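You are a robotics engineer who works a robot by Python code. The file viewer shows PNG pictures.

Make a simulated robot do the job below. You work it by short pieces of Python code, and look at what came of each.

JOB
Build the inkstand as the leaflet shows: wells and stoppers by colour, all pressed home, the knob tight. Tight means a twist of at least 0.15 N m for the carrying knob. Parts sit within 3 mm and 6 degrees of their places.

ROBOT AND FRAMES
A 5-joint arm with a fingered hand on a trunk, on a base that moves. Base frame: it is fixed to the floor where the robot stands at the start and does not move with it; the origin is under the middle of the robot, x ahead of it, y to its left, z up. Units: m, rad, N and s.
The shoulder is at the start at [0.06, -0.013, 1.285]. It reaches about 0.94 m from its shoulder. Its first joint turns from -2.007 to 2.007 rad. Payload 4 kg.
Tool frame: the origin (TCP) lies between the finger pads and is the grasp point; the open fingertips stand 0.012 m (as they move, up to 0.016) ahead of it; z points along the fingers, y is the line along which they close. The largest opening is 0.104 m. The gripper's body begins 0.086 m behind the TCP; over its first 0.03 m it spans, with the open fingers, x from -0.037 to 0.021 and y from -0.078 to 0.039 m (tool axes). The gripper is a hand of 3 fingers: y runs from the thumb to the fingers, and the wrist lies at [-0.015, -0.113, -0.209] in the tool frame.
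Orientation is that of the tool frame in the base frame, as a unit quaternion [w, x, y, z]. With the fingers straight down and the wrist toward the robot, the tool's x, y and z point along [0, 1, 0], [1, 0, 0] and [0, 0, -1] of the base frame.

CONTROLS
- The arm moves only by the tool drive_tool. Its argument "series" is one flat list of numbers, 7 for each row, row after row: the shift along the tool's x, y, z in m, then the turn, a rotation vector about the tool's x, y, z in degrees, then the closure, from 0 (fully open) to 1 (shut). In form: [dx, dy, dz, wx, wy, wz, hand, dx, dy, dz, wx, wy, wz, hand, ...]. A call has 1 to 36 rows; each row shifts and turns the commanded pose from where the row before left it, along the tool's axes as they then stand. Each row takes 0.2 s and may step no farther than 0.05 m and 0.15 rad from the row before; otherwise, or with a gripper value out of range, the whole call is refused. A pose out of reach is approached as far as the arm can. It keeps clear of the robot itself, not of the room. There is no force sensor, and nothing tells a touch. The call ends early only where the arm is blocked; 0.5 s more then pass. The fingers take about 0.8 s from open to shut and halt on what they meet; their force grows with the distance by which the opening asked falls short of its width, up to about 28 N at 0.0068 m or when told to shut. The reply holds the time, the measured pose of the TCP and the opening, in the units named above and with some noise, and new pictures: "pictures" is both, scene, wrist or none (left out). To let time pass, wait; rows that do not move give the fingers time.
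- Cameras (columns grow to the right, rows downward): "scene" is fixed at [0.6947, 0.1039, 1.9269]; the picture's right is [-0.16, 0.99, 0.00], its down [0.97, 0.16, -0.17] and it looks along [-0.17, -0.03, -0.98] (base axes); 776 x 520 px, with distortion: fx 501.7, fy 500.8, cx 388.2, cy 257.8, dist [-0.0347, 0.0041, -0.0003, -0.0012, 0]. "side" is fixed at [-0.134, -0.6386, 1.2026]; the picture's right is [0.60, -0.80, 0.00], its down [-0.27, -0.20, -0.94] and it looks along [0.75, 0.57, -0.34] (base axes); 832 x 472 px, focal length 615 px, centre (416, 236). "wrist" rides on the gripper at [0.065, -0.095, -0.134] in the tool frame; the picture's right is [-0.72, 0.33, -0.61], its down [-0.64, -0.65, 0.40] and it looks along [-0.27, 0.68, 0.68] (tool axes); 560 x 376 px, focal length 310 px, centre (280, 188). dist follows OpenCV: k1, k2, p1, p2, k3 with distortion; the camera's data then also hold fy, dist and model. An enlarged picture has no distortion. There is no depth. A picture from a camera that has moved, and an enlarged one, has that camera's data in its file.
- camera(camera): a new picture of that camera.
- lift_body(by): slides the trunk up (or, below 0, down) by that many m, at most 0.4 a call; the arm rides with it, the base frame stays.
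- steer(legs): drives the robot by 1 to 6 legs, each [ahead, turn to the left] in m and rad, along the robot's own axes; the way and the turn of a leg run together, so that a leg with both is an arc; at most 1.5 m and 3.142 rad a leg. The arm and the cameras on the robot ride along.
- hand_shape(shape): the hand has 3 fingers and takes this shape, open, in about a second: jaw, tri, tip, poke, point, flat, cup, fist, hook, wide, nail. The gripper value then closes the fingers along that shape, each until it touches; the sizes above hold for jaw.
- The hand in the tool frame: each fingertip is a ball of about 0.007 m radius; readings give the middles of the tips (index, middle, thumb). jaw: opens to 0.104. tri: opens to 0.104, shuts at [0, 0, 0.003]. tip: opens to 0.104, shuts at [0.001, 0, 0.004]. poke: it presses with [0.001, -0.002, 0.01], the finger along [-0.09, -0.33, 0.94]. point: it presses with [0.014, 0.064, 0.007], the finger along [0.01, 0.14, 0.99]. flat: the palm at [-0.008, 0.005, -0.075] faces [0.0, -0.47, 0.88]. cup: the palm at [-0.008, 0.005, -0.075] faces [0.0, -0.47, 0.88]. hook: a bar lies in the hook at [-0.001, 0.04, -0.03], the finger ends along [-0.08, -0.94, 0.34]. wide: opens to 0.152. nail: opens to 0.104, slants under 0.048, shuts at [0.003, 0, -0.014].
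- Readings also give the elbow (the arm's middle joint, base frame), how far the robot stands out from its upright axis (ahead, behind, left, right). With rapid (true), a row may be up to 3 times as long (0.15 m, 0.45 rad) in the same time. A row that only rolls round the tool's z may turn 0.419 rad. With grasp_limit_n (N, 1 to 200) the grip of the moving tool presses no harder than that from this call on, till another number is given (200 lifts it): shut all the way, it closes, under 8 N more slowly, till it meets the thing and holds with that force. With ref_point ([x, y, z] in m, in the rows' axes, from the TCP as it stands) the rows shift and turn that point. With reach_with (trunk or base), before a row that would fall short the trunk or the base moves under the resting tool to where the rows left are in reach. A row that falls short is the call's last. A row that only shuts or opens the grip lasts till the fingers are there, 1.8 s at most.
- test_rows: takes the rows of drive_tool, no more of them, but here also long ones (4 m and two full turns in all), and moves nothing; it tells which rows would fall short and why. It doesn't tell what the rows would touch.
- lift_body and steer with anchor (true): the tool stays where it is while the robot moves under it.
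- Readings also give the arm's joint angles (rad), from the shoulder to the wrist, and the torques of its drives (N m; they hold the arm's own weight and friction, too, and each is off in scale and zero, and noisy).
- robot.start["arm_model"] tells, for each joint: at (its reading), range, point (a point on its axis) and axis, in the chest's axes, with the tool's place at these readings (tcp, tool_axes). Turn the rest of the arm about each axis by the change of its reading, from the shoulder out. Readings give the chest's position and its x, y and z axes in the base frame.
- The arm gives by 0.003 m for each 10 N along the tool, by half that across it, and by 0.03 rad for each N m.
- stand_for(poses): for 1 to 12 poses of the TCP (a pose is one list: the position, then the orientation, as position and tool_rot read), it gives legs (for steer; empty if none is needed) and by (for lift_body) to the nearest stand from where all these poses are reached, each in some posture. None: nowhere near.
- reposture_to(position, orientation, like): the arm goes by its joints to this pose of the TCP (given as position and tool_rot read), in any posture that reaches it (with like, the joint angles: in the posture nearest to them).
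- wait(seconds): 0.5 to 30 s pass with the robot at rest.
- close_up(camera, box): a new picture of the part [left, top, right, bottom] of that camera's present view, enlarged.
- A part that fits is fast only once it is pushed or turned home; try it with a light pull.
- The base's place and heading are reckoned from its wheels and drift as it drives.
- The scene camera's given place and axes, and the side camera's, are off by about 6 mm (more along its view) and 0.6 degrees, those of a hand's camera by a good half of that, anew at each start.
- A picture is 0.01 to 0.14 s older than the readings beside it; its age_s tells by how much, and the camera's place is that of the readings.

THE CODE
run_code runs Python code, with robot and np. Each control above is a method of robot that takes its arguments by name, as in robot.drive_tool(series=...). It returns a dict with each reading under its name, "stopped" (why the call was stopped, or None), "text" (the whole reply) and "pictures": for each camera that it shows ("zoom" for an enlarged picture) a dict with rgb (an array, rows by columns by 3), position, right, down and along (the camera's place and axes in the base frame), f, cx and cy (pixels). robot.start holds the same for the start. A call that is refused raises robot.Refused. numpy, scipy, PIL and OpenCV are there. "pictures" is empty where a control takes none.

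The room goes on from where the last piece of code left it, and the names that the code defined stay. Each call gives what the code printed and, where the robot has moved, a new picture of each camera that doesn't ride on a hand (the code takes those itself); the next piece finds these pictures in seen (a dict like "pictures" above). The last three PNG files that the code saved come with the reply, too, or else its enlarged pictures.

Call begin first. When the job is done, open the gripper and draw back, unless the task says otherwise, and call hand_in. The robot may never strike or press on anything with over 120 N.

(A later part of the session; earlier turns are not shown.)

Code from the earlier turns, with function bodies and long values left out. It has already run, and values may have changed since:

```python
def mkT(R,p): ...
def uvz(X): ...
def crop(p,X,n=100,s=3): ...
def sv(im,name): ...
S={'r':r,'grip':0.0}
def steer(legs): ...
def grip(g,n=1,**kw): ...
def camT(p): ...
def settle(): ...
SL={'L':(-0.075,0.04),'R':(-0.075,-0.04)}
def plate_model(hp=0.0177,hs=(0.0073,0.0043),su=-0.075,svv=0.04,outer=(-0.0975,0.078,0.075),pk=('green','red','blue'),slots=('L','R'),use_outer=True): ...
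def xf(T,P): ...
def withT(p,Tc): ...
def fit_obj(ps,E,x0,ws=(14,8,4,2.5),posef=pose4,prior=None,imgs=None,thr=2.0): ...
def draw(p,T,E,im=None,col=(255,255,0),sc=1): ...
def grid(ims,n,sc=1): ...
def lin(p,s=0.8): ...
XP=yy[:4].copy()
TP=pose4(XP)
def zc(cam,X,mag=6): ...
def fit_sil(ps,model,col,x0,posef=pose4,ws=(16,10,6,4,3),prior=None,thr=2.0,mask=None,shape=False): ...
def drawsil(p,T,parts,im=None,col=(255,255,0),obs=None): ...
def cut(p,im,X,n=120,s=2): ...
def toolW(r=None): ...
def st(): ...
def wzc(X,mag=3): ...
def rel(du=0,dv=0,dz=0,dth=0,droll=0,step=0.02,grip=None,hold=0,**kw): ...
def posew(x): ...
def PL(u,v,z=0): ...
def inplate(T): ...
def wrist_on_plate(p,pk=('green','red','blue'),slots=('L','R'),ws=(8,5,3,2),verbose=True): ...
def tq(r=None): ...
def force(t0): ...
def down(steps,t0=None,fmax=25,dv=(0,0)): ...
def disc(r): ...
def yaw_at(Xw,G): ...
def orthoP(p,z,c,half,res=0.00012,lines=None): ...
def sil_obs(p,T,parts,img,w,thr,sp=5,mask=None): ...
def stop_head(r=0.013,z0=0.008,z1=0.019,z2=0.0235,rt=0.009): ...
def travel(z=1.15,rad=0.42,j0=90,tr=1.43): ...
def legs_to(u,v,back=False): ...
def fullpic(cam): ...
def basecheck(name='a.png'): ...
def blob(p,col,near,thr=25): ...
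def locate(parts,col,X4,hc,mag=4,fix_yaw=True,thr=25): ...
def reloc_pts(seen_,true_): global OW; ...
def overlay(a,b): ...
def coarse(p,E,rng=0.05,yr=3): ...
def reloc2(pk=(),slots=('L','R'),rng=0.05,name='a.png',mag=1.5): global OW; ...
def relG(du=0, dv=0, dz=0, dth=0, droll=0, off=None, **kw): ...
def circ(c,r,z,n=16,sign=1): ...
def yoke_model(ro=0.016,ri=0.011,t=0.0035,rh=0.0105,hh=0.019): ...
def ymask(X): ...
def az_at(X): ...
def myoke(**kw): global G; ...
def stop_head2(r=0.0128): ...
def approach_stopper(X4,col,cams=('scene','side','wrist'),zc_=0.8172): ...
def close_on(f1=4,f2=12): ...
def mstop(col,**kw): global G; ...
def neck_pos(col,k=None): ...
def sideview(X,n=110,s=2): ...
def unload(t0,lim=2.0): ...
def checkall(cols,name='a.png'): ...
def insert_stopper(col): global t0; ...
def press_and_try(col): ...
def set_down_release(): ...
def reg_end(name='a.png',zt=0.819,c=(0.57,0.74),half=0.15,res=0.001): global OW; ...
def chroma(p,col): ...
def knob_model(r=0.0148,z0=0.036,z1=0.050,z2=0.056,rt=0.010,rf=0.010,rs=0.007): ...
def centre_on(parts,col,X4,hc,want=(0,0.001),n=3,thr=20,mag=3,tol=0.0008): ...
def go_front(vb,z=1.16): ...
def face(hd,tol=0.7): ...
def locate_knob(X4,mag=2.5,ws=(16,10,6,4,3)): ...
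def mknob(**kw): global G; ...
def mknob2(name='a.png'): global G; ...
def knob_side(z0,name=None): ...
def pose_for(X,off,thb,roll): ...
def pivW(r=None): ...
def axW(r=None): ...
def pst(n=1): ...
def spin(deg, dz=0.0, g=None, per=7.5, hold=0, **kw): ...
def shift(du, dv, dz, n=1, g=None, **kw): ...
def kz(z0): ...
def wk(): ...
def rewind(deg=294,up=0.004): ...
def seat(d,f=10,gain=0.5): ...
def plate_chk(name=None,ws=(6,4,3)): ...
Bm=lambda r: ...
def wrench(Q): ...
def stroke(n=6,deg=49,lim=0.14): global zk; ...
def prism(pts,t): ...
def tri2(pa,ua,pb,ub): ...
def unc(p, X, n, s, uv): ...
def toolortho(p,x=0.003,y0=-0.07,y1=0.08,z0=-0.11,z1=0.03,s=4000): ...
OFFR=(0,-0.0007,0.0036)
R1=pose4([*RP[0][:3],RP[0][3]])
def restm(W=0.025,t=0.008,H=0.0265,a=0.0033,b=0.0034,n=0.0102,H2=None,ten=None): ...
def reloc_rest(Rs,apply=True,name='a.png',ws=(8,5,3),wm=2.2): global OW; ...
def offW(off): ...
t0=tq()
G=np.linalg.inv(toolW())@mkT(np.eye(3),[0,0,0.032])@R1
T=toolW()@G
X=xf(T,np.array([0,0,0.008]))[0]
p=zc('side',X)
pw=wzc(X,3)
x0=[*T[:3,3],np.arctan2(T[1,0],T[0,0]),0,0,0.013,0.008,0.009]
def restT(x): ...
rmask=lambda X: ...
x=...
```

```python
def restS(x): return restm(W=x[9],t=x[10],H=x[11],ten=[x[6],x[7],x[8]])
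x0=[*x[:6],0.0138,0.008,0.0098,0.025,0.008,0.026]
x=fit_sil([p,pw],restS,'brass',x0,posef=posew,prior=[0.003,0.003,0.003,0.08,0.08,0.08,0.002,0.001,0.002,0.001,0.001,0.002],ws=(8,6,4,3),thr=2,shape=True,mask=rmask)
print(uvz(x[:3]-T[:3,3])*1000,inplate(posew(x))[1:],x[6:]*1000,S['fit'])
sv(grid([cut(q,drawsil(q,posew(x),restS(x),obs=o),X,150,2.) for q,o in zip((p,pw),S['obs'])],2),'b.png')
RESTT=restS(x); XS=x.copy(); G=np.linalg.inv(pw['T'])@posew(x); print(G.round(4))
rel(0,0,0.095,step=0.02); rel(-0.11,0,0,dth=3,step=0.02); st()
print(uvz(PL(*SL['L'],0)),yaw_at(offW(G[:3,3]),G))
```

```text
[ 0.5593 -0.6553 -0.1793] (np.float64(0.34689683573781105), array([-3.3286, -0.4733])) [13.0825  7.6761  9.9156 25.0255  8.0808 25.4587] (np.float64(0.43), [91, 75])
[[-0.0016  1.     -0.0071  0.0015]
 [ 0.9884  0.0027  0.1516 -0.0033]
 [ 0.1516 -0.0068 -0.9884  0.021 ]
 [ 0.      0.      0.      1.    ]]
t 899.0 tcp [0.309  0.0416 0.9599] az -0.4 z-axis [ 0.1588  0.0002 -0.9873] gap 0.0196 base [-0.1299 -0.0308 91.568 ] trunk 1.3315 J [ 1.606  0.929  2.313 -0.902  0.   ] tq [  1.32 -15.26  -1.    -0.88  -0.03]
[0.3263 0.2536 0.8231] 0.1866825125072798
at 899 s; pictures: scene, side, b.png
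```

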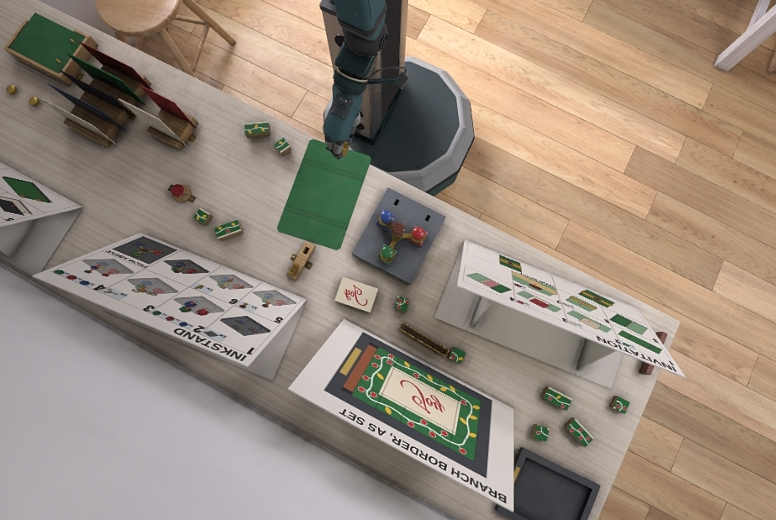

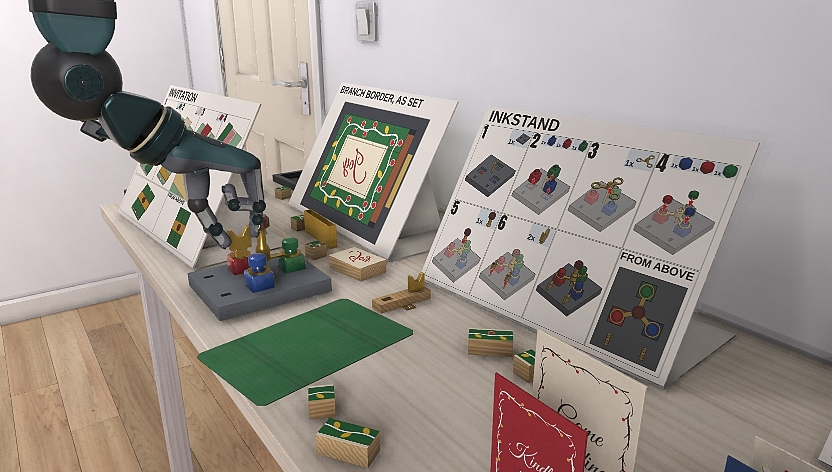

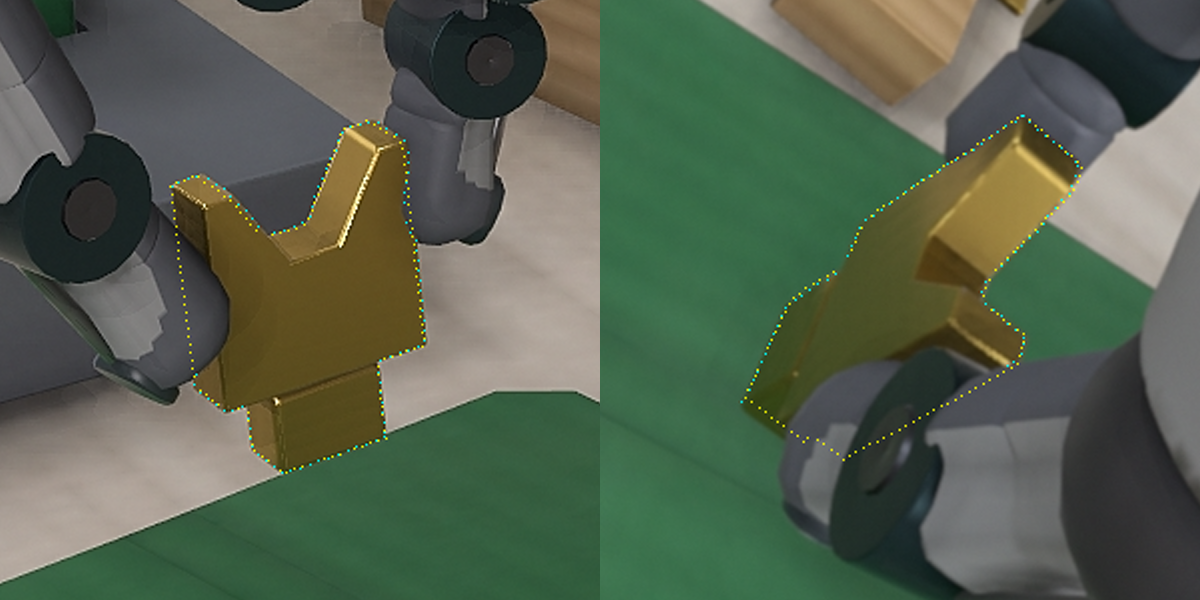

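```python
steer([[0.212,0]]); settle(); st()
reloc2(rng=0.015,name='b.png'); st()
print(yaw_at(PL(*SL['L'],0),G))
```

```text
t 901.4 tcp [0.3023 0.2521 0.9592] az -0.6 z-axis [ 0.1572  0.0011 -0.9876] gap 0.0191 base [-0.1371  0.1805 91.5082] trunk 1.3318 J [ 1.604  0.929  2.311 -0.901  0.002] tq [  1.01 -15.19  -0.89  -0.89   0.02]
coarse [-0.003 -0.001  0.   ] 0.0
plate seen off by [0.0001 0.0005 0.0007] yaw -0.39 res 0.22 75
t 901.4 tcp [0.3049 0.2519 0.9592] az -0.2 z-axis [ 0.1572  0.0022 -0.9876] gap 0.0191 base [-0.1339  0.1774 91.9009] trunk 1.3318 J [ 1.604  0.929  2.311 -0.901  0.002] tq [  1.01 -15.19  -0.89  -0.89   0.02]
0.4909222935005527
at 901 s; pictures: scene, side, b.png
```

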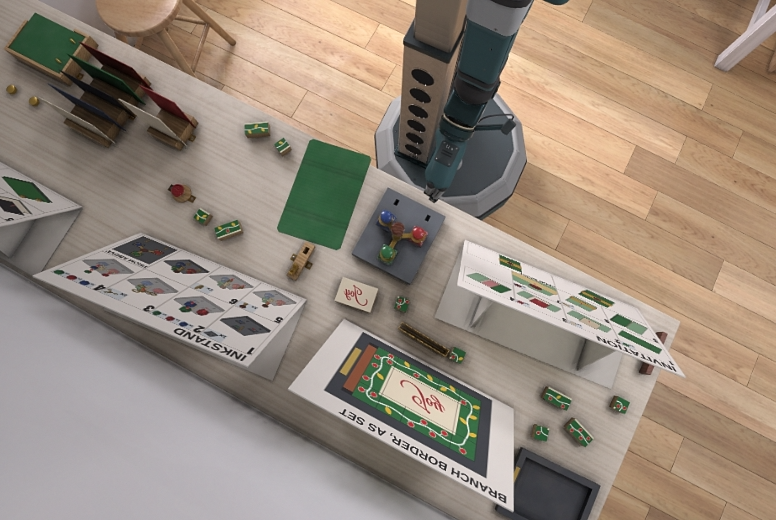

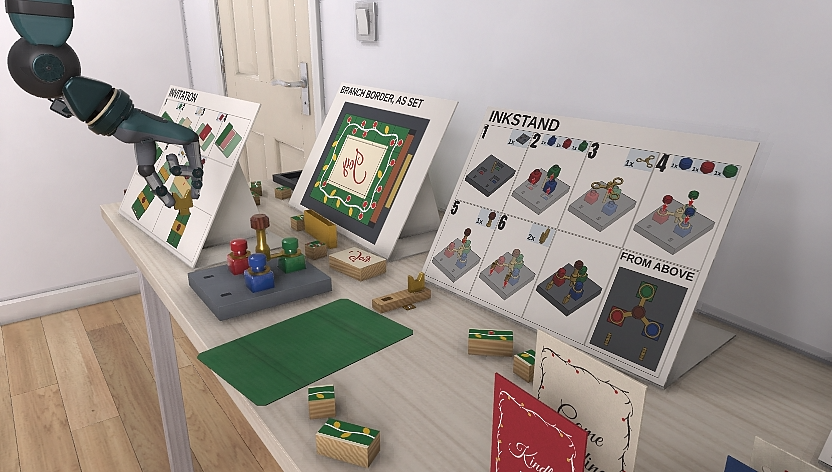

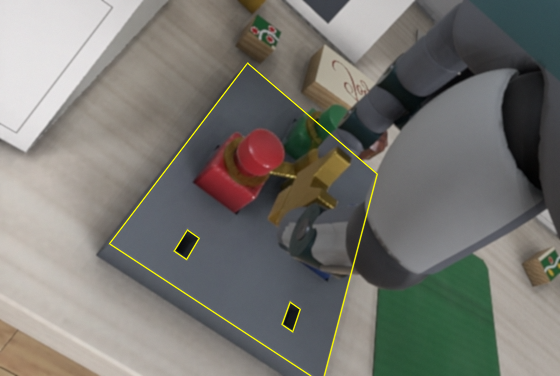

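```python
SLT='L'
def slot(z=0,du=0,dv=0): return PL(SL[SLT][0]+du,SL[SLT][1]+dv,z)
d=uvz(slot(0.06,-0.004)-offW(G[:3,3])); rel(*d,step=0.015)
d=uvz(slot(0.022,-0.004)-offW(G[:3,3])); rel(*d,step=0.01); settle()
def mrest(name='a.png',cams=('side','wrist'),ws=(10,6,4,3),slots=('L','R'),mask=rmask,prior=(0.004,0.004,0.004,0.08,0.08,0.08)):
    global G
    T=toolW()@G; X=xf(T,np.array([0,0,0.004]))[0]
    ps=[wrist_on_plate(wzc(X,1.6),(),slots) if c=='wrist' else zc(c,X) for c in cams]
    if 'wrist' in cams:
        i=cams.index('wrist'); pz=wzc(X,3); ps[i]=withT(pz,camT(ps[i]))
    z=T[:3,2]; x0=[*T[:3,3],np.arctan2(T[1,0],T[0,0]),-z[1],z[0]]
    x=fit_sil(ps,RESTT,'brass',x0,posef=posew,prior=prior,ws=ws,thr=2,mask=mask); Tw=posew(x)
    pos,yaw,tilt=inplate(Tw); tip=xf(np.linalg.inv(TP)@Tw,np.array([0,0,-0.01]))[0]-[*SL[SLT],0]
    print('rest origin',((pos-[*SL[SLT],0])*1000).round(1),'tenon tip',(tip*1000).round(1),'yaw %.1f'%yaw,'tilt',tilt.round(1),S['fit'])
    E=plate_model(pk=(),outer=(-0.098,0.078,0.075))
    sv(grid([cut(p,draw(p,TP,E,drawsil(p,Tw,RESTT,obs=o),col=(0,255,0)),X+[0,0,0.004],180,2) for p,o in zip(ps,S['obs'])],len(ps)),name)
    G=np.linalg.inv(toolW())@Tw
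    return tip,yaw,tilt
tip,yaw,tilt=mrest()
```

```text
wrist sees plate off [0.0027 0.0011 0.0002] 0.27 0.28 62
rest origin [-7.7 -0.6 22. ] tenon tip [-7.7 -0.7 12. ] yaw -0.8 tilt [-0.2  0.5] (np.float64(0.56), [83, 73])
at 904 s; pictures: scene, side, a.png
```

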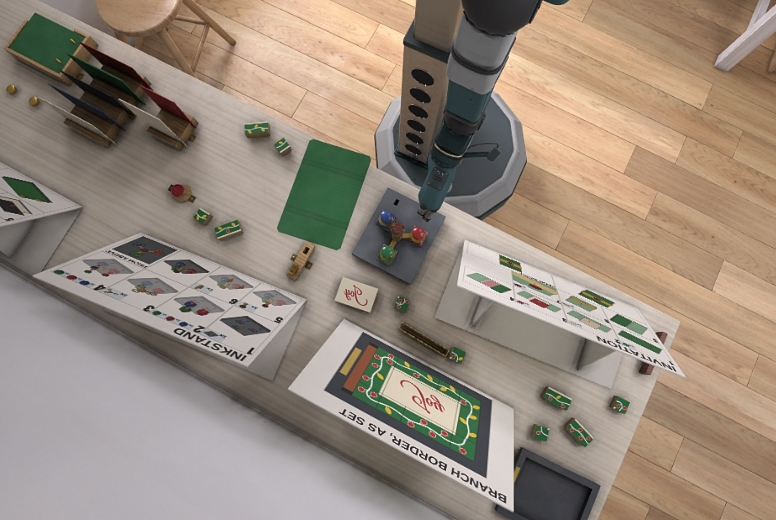

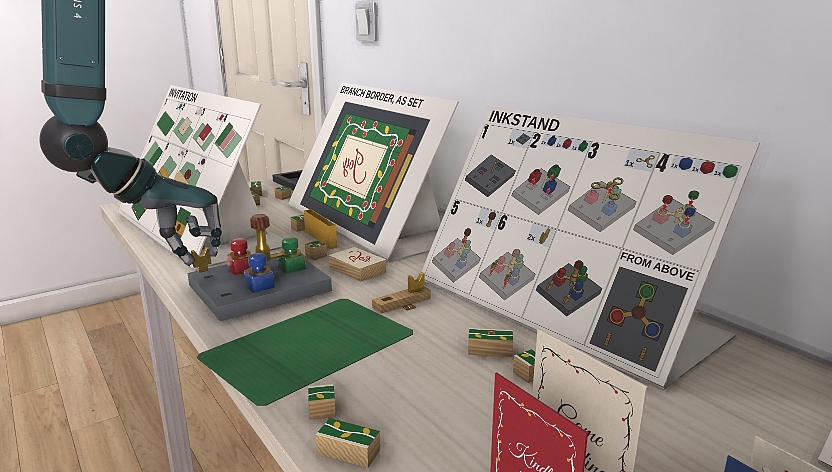

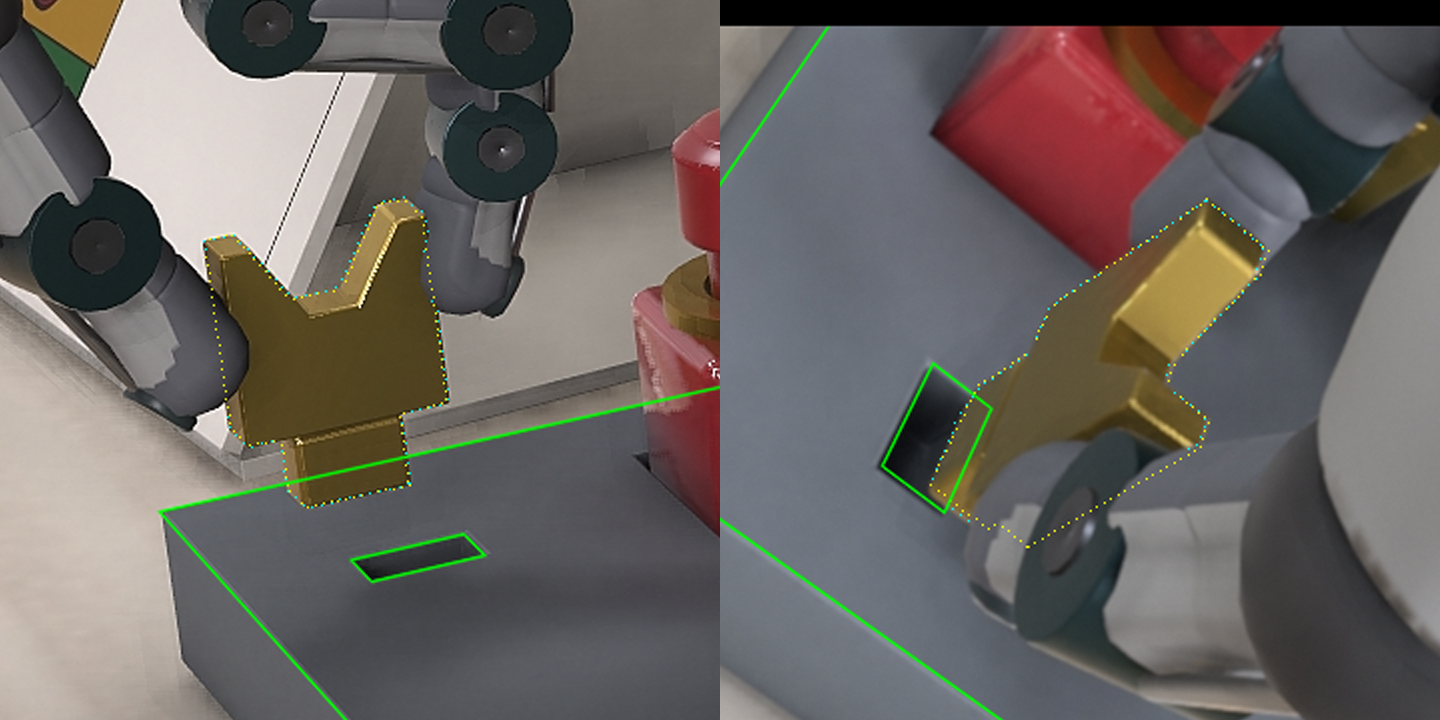

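```python
ES=plate_model(pk=(),slots=('L',),use_outer=False)
for nm in ('L','R'):
    ES=plate_model(pk=(),slots=(nm,),use_outer=False); p=zc('side',PL(*SL[nm],0))
    x,e,n,obs=fit_obj([p],ES,XP,ws=(4,3,2),imgs=[lin(p)],thr=1.0,prior=[0.003,0.003,0.00001,0.00001]); print(nm,'side sees slot off',(uvz(x[:3]-XP[:3])*1000).round(2),round(e,2),n)
rel(-tip[0],-tip[1],0); rel(0,0,0.0025-tip[2],step=0.005); settle()
tip,yaw,tilt=mrest(slots=('R',))
```

```text
L side sees slot off [0.02 0.18 0.  ] 0.3 12
R side sees slot off [0.02 0.03 0.  ] 0.32 12
wrist sees plate off [0.0019 0.0005 0.0001] 0.20 0.17 53
rest origin [ 0.8 -0.3 13.8] tenon tip [ 0.8 -0.3  3.8] yaw 0.4 tilt [-0.1  0.2] (np.float64(0.35), [81, 70])
at 906 s; pictures: scene, side, a.png
```

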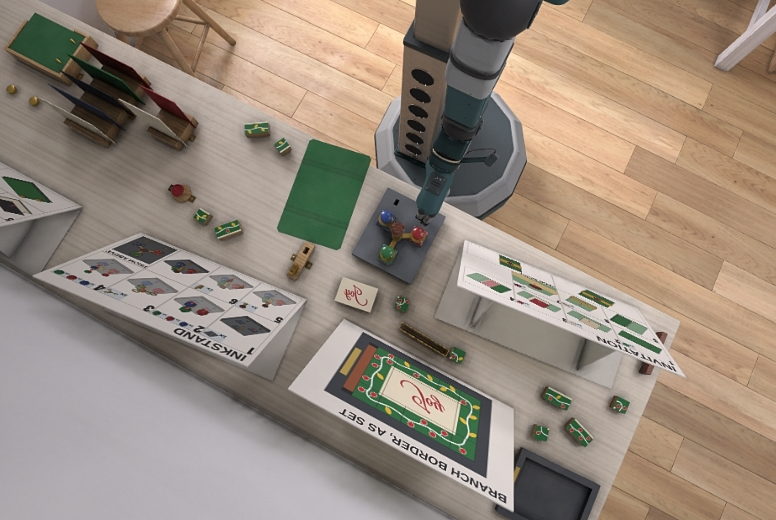

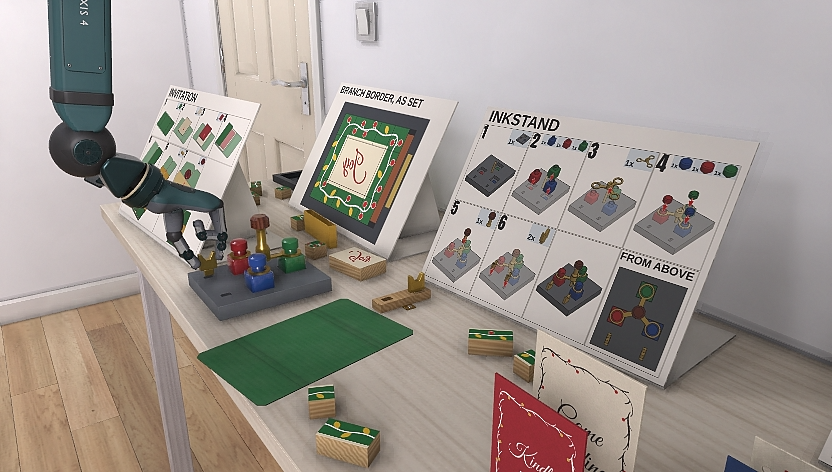

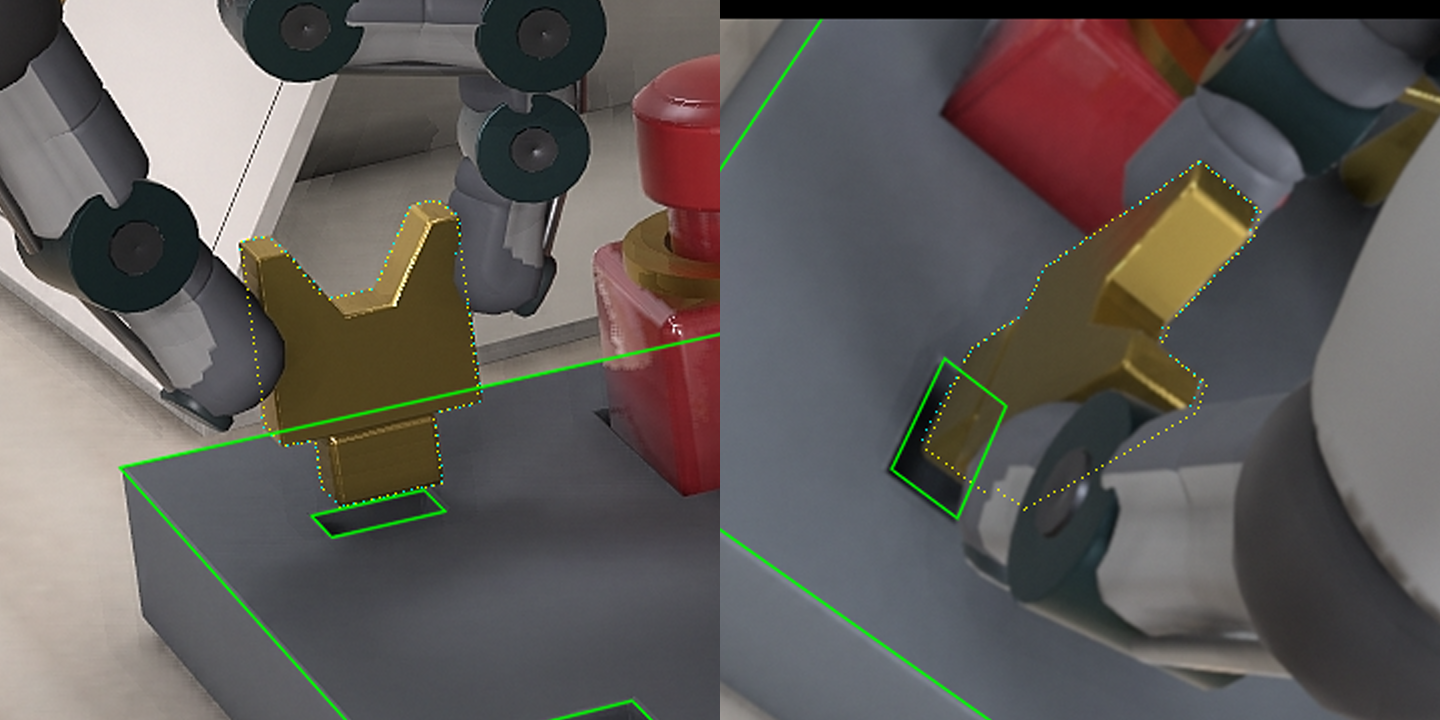

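```python
rel(-0.0007,0.0005,-0.002); settle(); tip,yaw,tilt=mrest(slots=('R',),name='b.png')
if abs(tip[0])>0.0003 or abs(tip[1]-0.0001)>0.0003: rel(-tip[0]*0.8,-(tip[1]-0.0001)*0.8,0)
t0=np.mean([tq(settle()) for i in range(3)],0)
down([0.0015,0.0015,0.0015,0.0015],t0=t0,fmax=3.5)
tip,yaw,tilt=mrest(slots=('R',),mask=lambda X: rmask(X) and X[2]>-0.004)
```

```text
wrist sees plate off [0.0028 0.0003 0.0008] 0.19 0.2 51
rest origin [ 1.  -0.  11.4] tenon tip [ 1.  -0.1  1.4] yaw -1.2 tilt [-0.3  0.2] (np.float64(0.45), [82, 73])
cmd 1.5 got 1.9 uv [0.3301 0.2532] F [-0.5  0.1  0.3] gap 0.0195
cmd 3.0 got 1.9 uv [0.3279 0.2541] F [ 1.3 -0.4 -0.4] gap 0.0194
cmd 4.5 got 3.9 uv [0.3292 0.2537] F [-0.1  0.3  0.5] gap 0.0194
cmd 6.0 got 4.9 uv [0.3286 0.2537] F [-0.5 -0.1  0.8] gap 0.0194
wrist sees plate off [0.0022 0.0001 0.0008] 0.22 0.19 49
rest origin [-0.   0.5  5.9] tenon tip [ 0.   0.4 -4.1] yaw -1.1 tilt [-0.3  0.6] (np.float64(0.38), [61, 56])
at 911 s; pictures: scene, side, b.png, a.png
```

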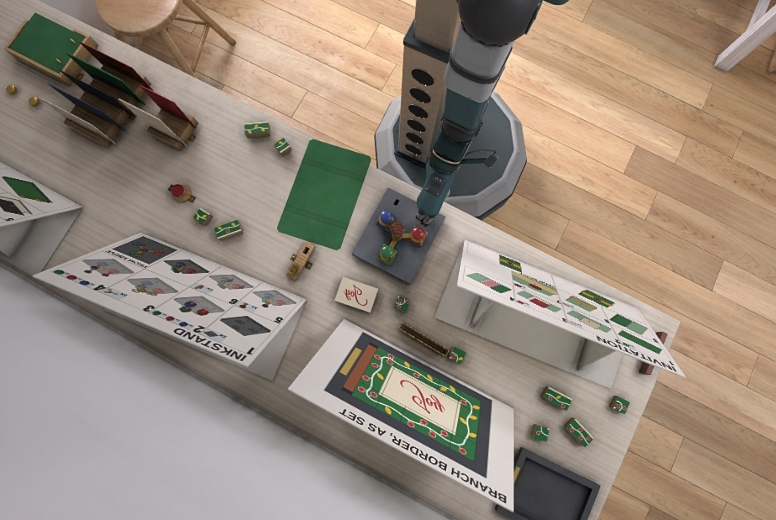

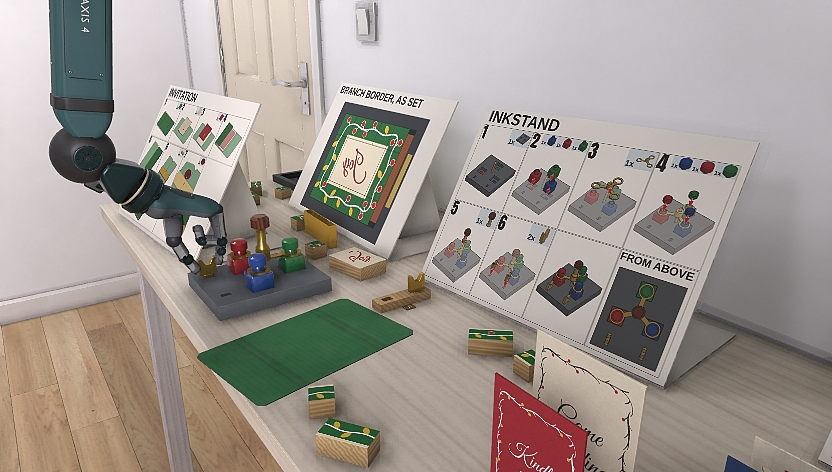

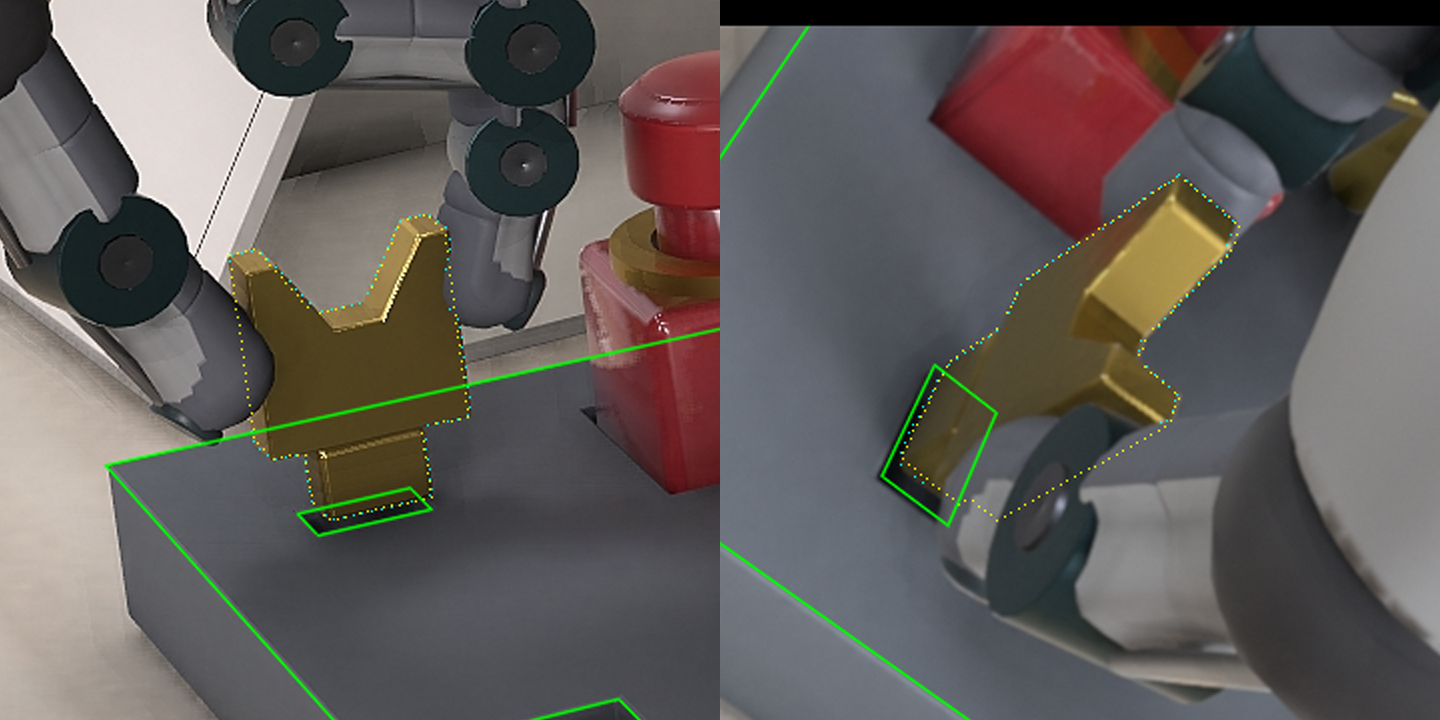

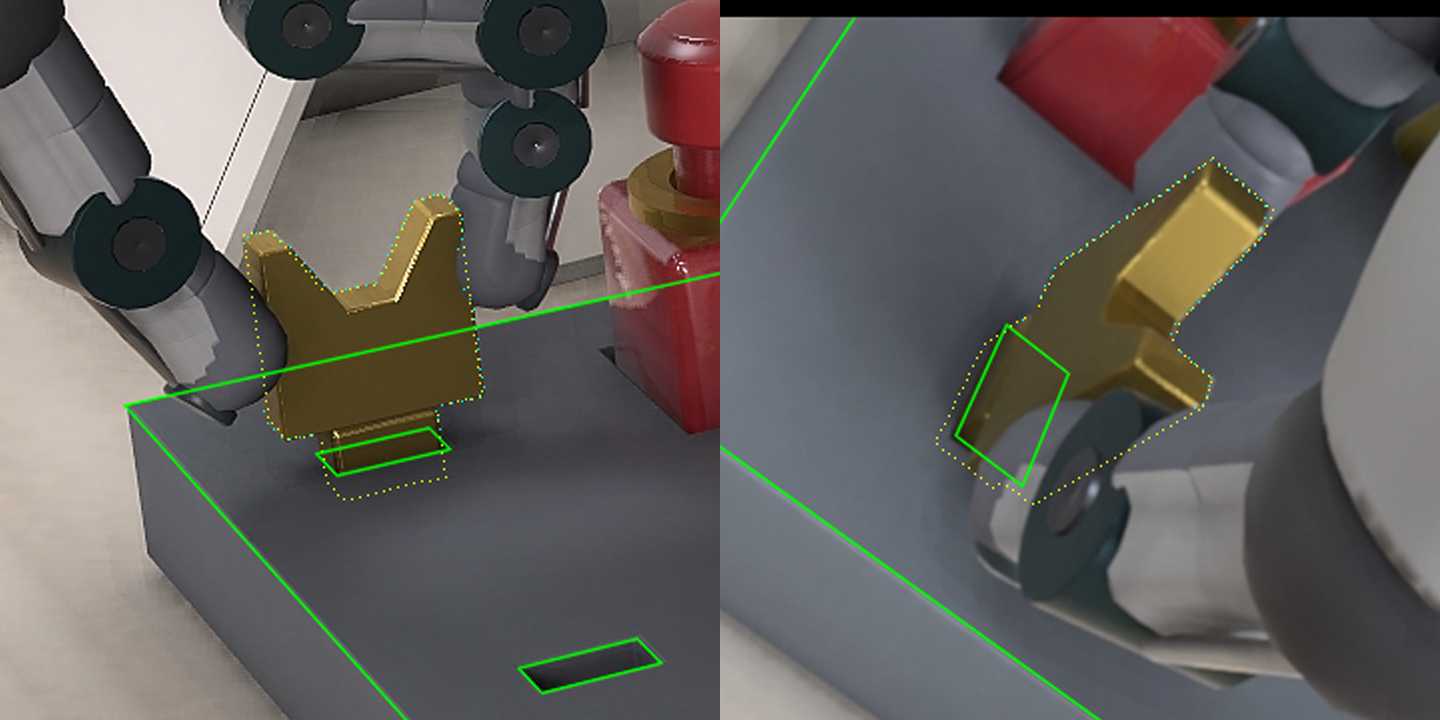

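```python
grip(1.0,2,grasp_limit_n=22); print(force(t0).round(1))
down([0.0015]*8,t0=t0,fmax=14)
bm=lambda X: rmask(X) and X[2]>-0.0005
tip,yaw,tilt=mrest(slots=('R',),mask=bm); print(S['r']['fingertips'])
```

```text
[ 0.7  0.8 -0.7]
cmd 1.5 got 2.0 uv [0.329  0.2524] F [0.3 1.5 2.1] gap 0.0169
cmd 3.0 got 2.7 uv [0.3282 0.2525] F [1.1 0.3 0.6] gap 0.0169
cmd 4.5 got 5.2 uv [0.3286 0.2517] F [0.4 0.7 1.1] gap 0.0164
cmd 6.0 got 6.2 uv [0.3285 0.2519] F [0.1 1.2 2.3] gap 0.0164
cmd 7.5 got 6.2 uv [0.3281 0.2534] F [0.1 0.5 5.2] gap 0.0164
cmd 9.0 got 6.5 uv [0.3281 0.2537] F [-0.3 -1.5  6.8] gap 0.0164
cmd 10.5 got 6.5 uv [0.3286 0.2539] F [-3.   0.7 12.8] gap 0.0164
cmd 12.0 got 6.9 uv [0.3286 0.2539] F [-3.7  1.3 15.9] gap 0.0165
wrist sees plate off [0.0024 0.0007 0.0003] 0.15 0.19 48
rest origin [-0.1  0.3  0.5] tenon tip [-0.1  0.4 -9.5] yaw 2.5 tilt [ 0.2 -0.2] (np.float64(0.3), [55, 55])
[[-0.0004, 0.0135, 0.0037], [-0.0077, -0.0027, -0.0579], [0.0004, -0.0205, 0.0027]]
at 915 s; pictures: scene, side, a.png
```

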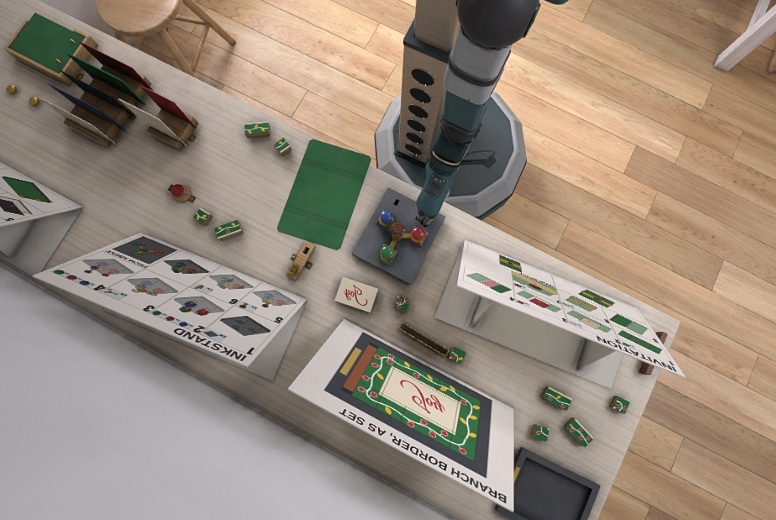

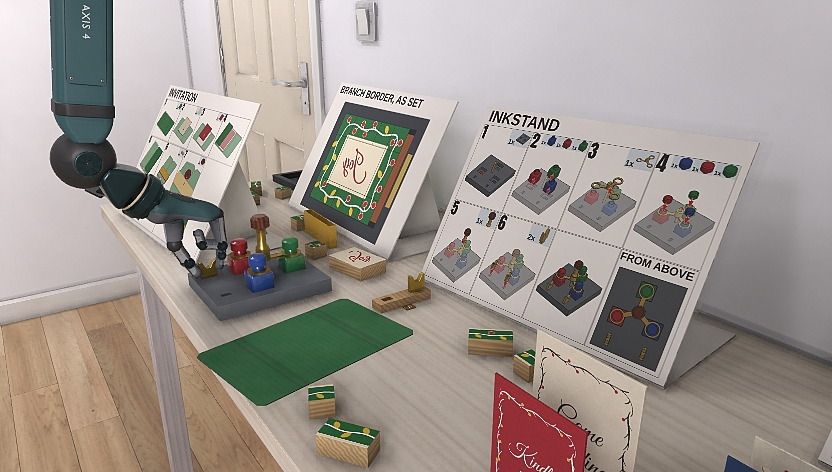

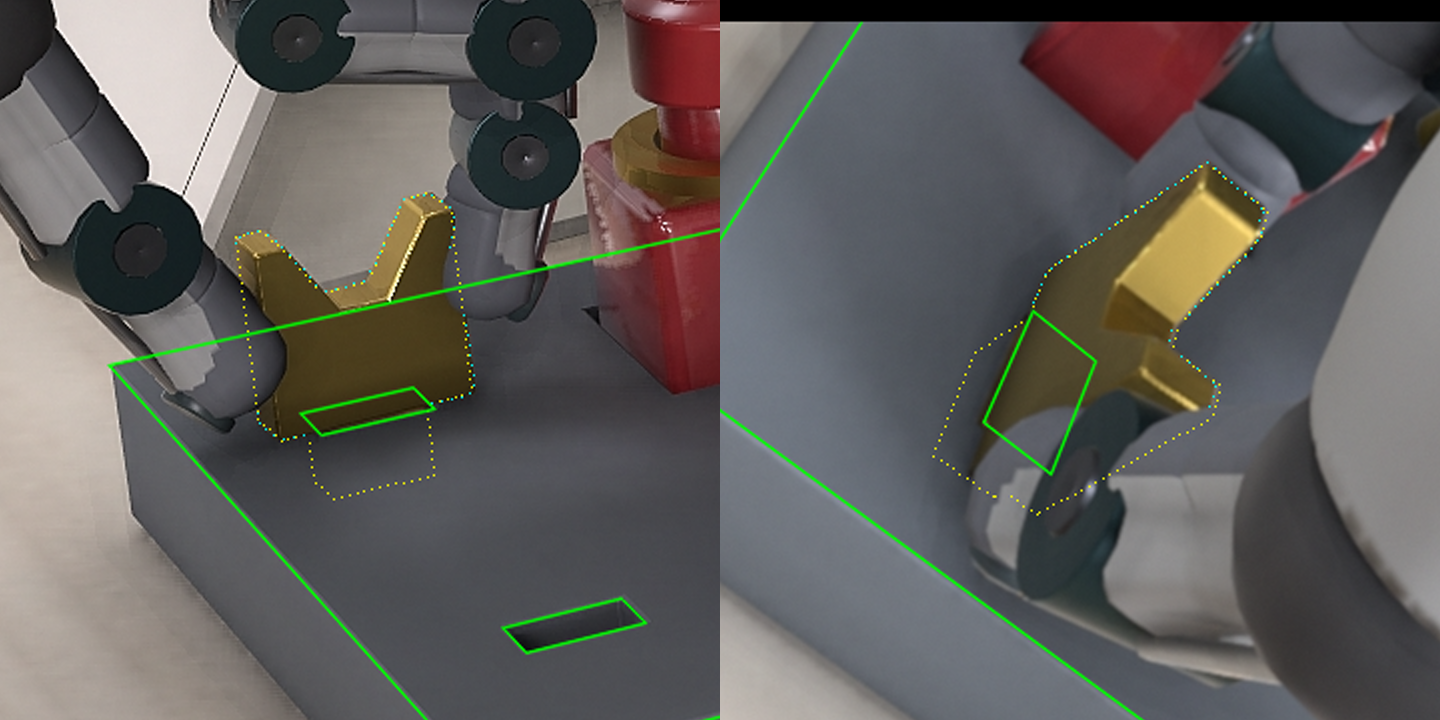

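```python
grip(1.0,1,grasp_limit_n=27)
down([0.001]*4,t0=t0,fmax=21); tip,yaw,tilt=mrest(slots=('R',),mask=bm,name='b.png')
unload(t0)
for i in range(3):
    rel(0,0,0.001); F=force(t0); print('pull',F.round(1),uvz(toolW()[:3,3]))
    if F[2]<-3: break
tip,yaw,tilt=mrest(slots=('R',),mask=bm)
```

```text
cmd 1.0 got 0.5 uv [0.3281 0.2532] F [-4.5  1.8 17. ] gap 0.0165
cmd 2.0 got 1.0 uv [0.328  0.2531] F [-3.8  1.3 19.3] gap 0.0163
cmd 3.0 got 1.0 uv [0.3282 0.2532] F [-4.4  3.  20.2] gap 0.0164
cmd 4.0 got 2.0 uv [0.3289 0.2534] F [-2.5  3.5 21.8] gap 0.0168
wrist sees plate off [-0.0006  0.0049  0.0034] 0.18 0.2 43
rest origin [-0.1 -1.2  1.1] tenon tip [-0.1 -1.2 -8.9] yaw 3.2 tilt [-0.1  0.3] (np.float64(0.29), [54, 6])
unloaded [ 0.8 -0.2  0.3] [0.3285 0.2537 0.8426]
pull [-0.3 -0.1  1.7] [0.3285 0.2537 0.8426]
pull [ 1.  -0.1 -3.6] [0.3285 0.2537 0.843 ]
wrist sees plate off [-0.0005  0.0051  0.004 ] 0.16 0.14 41
rest origin [-0.4 -2.7  1.8] tenon tip [-0.3 -3.1 -8.2] yaw -1.2 tilt [-0.6  2.2] (np.float64(0.57), [55, 36])
at 920 s; pictures: scene, side, b.png, a.png
```

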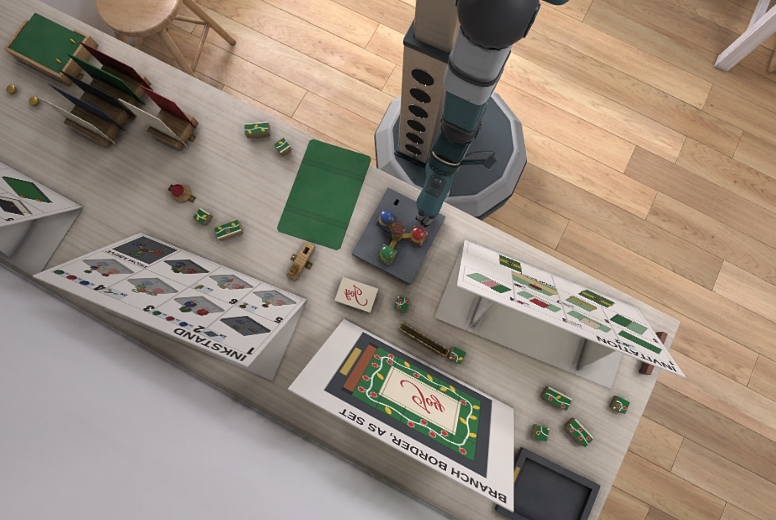

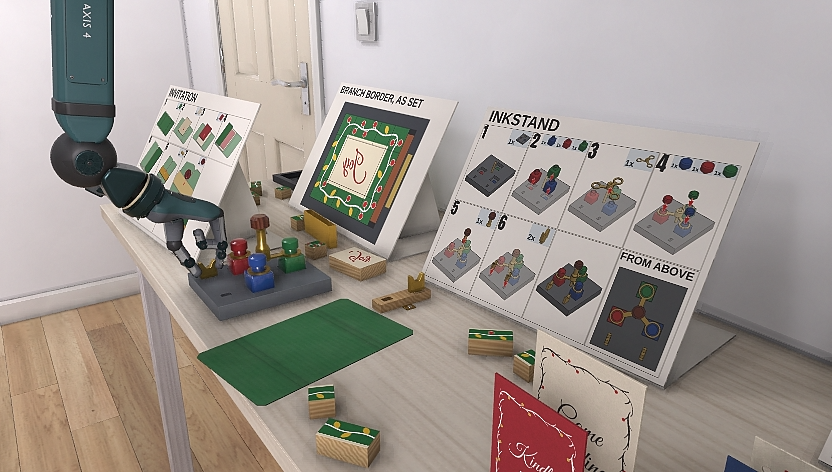

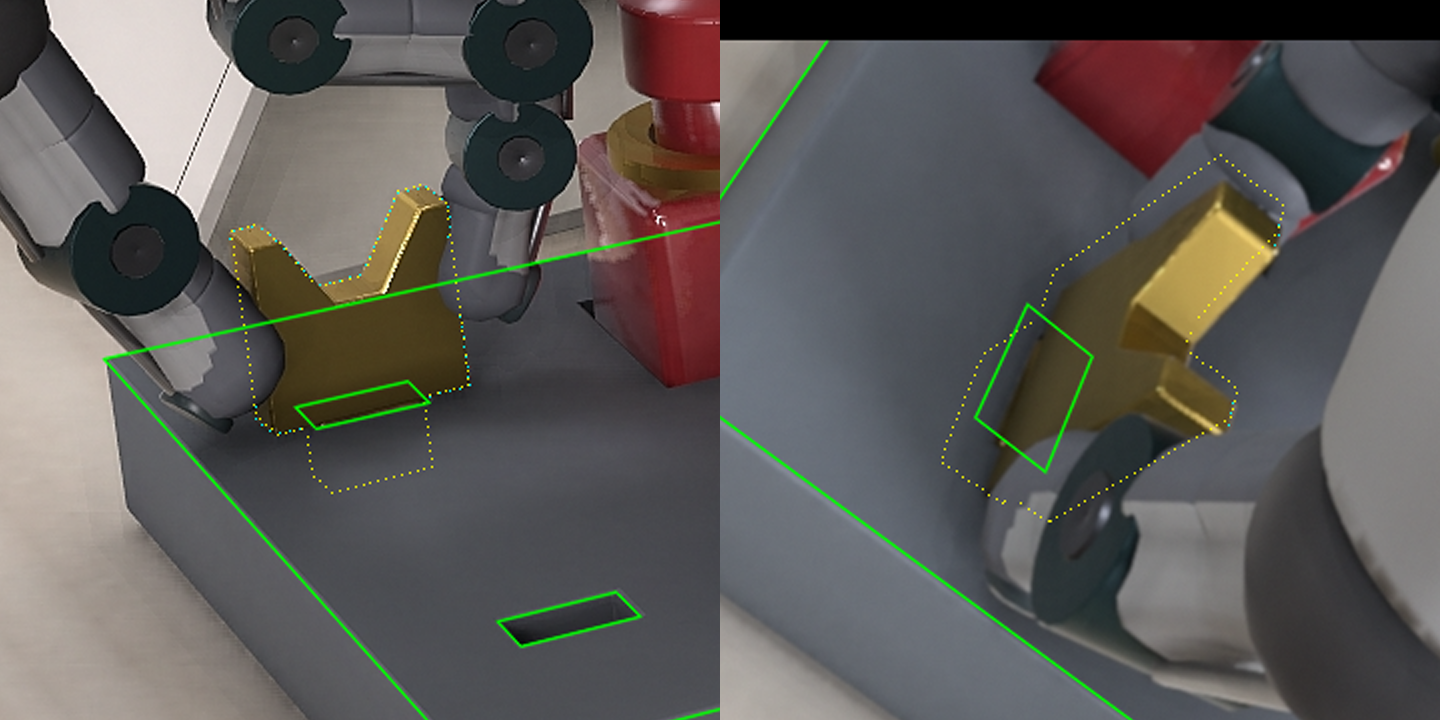

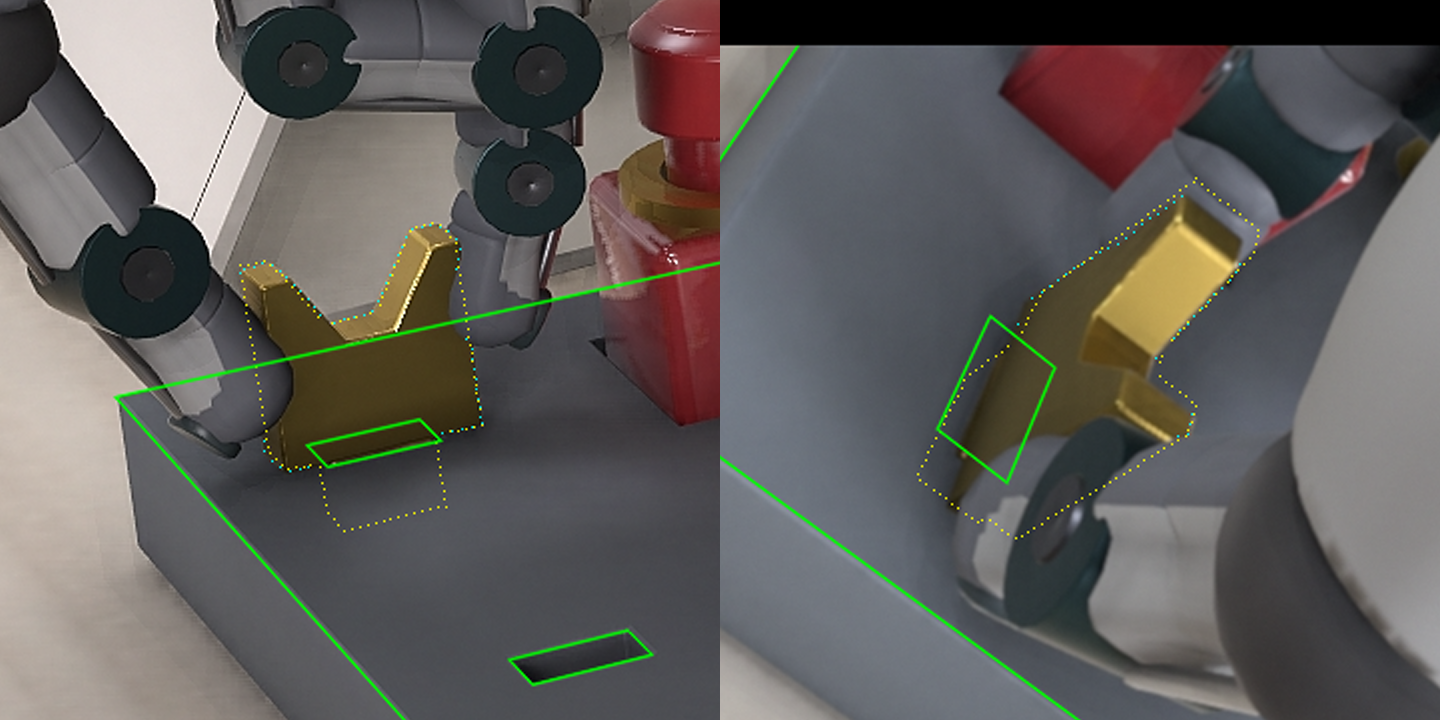

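```python
def rest_side(nm,name=None,cams=('side',),mask=None):
    X=PL(*SL[nm],0.012); ps=[zc(c,X) for c in cams]
    x=fit_sil(ps,RESTT,'brass',[*PL(*SL[nm],0.0005),XP[3],0,0],posef=posew,prior=(0.0003,0.0002,0.004,0.03,0.03,0.03),ws=(10,6,4,3),thr=2,mask=mask or bm)
    pos,yaw,tilt=inplate(posew(x)); print(nm,'rest',((pos-[*SL[nm],0])*1000).round(2),'yaw %.1f'%yaw,tilt.round(1),S['fit'])
    im=grid([cut(p,drawsil(p,posew(x),RESTT[:3]),X,150,2) for p in ps],len(ps))
    if name: sv(im,name)
    return im
i0=rest_side('L'); print(np.mean([(settle(),force(t0))[1] for i in range(3)],0).round(1))
rel(0,0,0.0008); print(np.mean([(settle(),force(t0))[1] for i in range(3)],0).round(1)); i1=rest_side('L')
sv(grid([i0,i1],2),'a.png')
```

```text
L rest [ 0.16 -0.01  0.7 ] yaw 2.7 [-0.2  0.5] (np.float64(0.34), [54])
[-0.4 -0.6 -2.8]
[-0.9 -0.3 -5.3]
L rest [ 0.15 -0.01  0.69] yaw 2.7 [-0.1  0.6] (np.float64(0.36), [55])
at 923 s; pictures: scene, side, a.png
```

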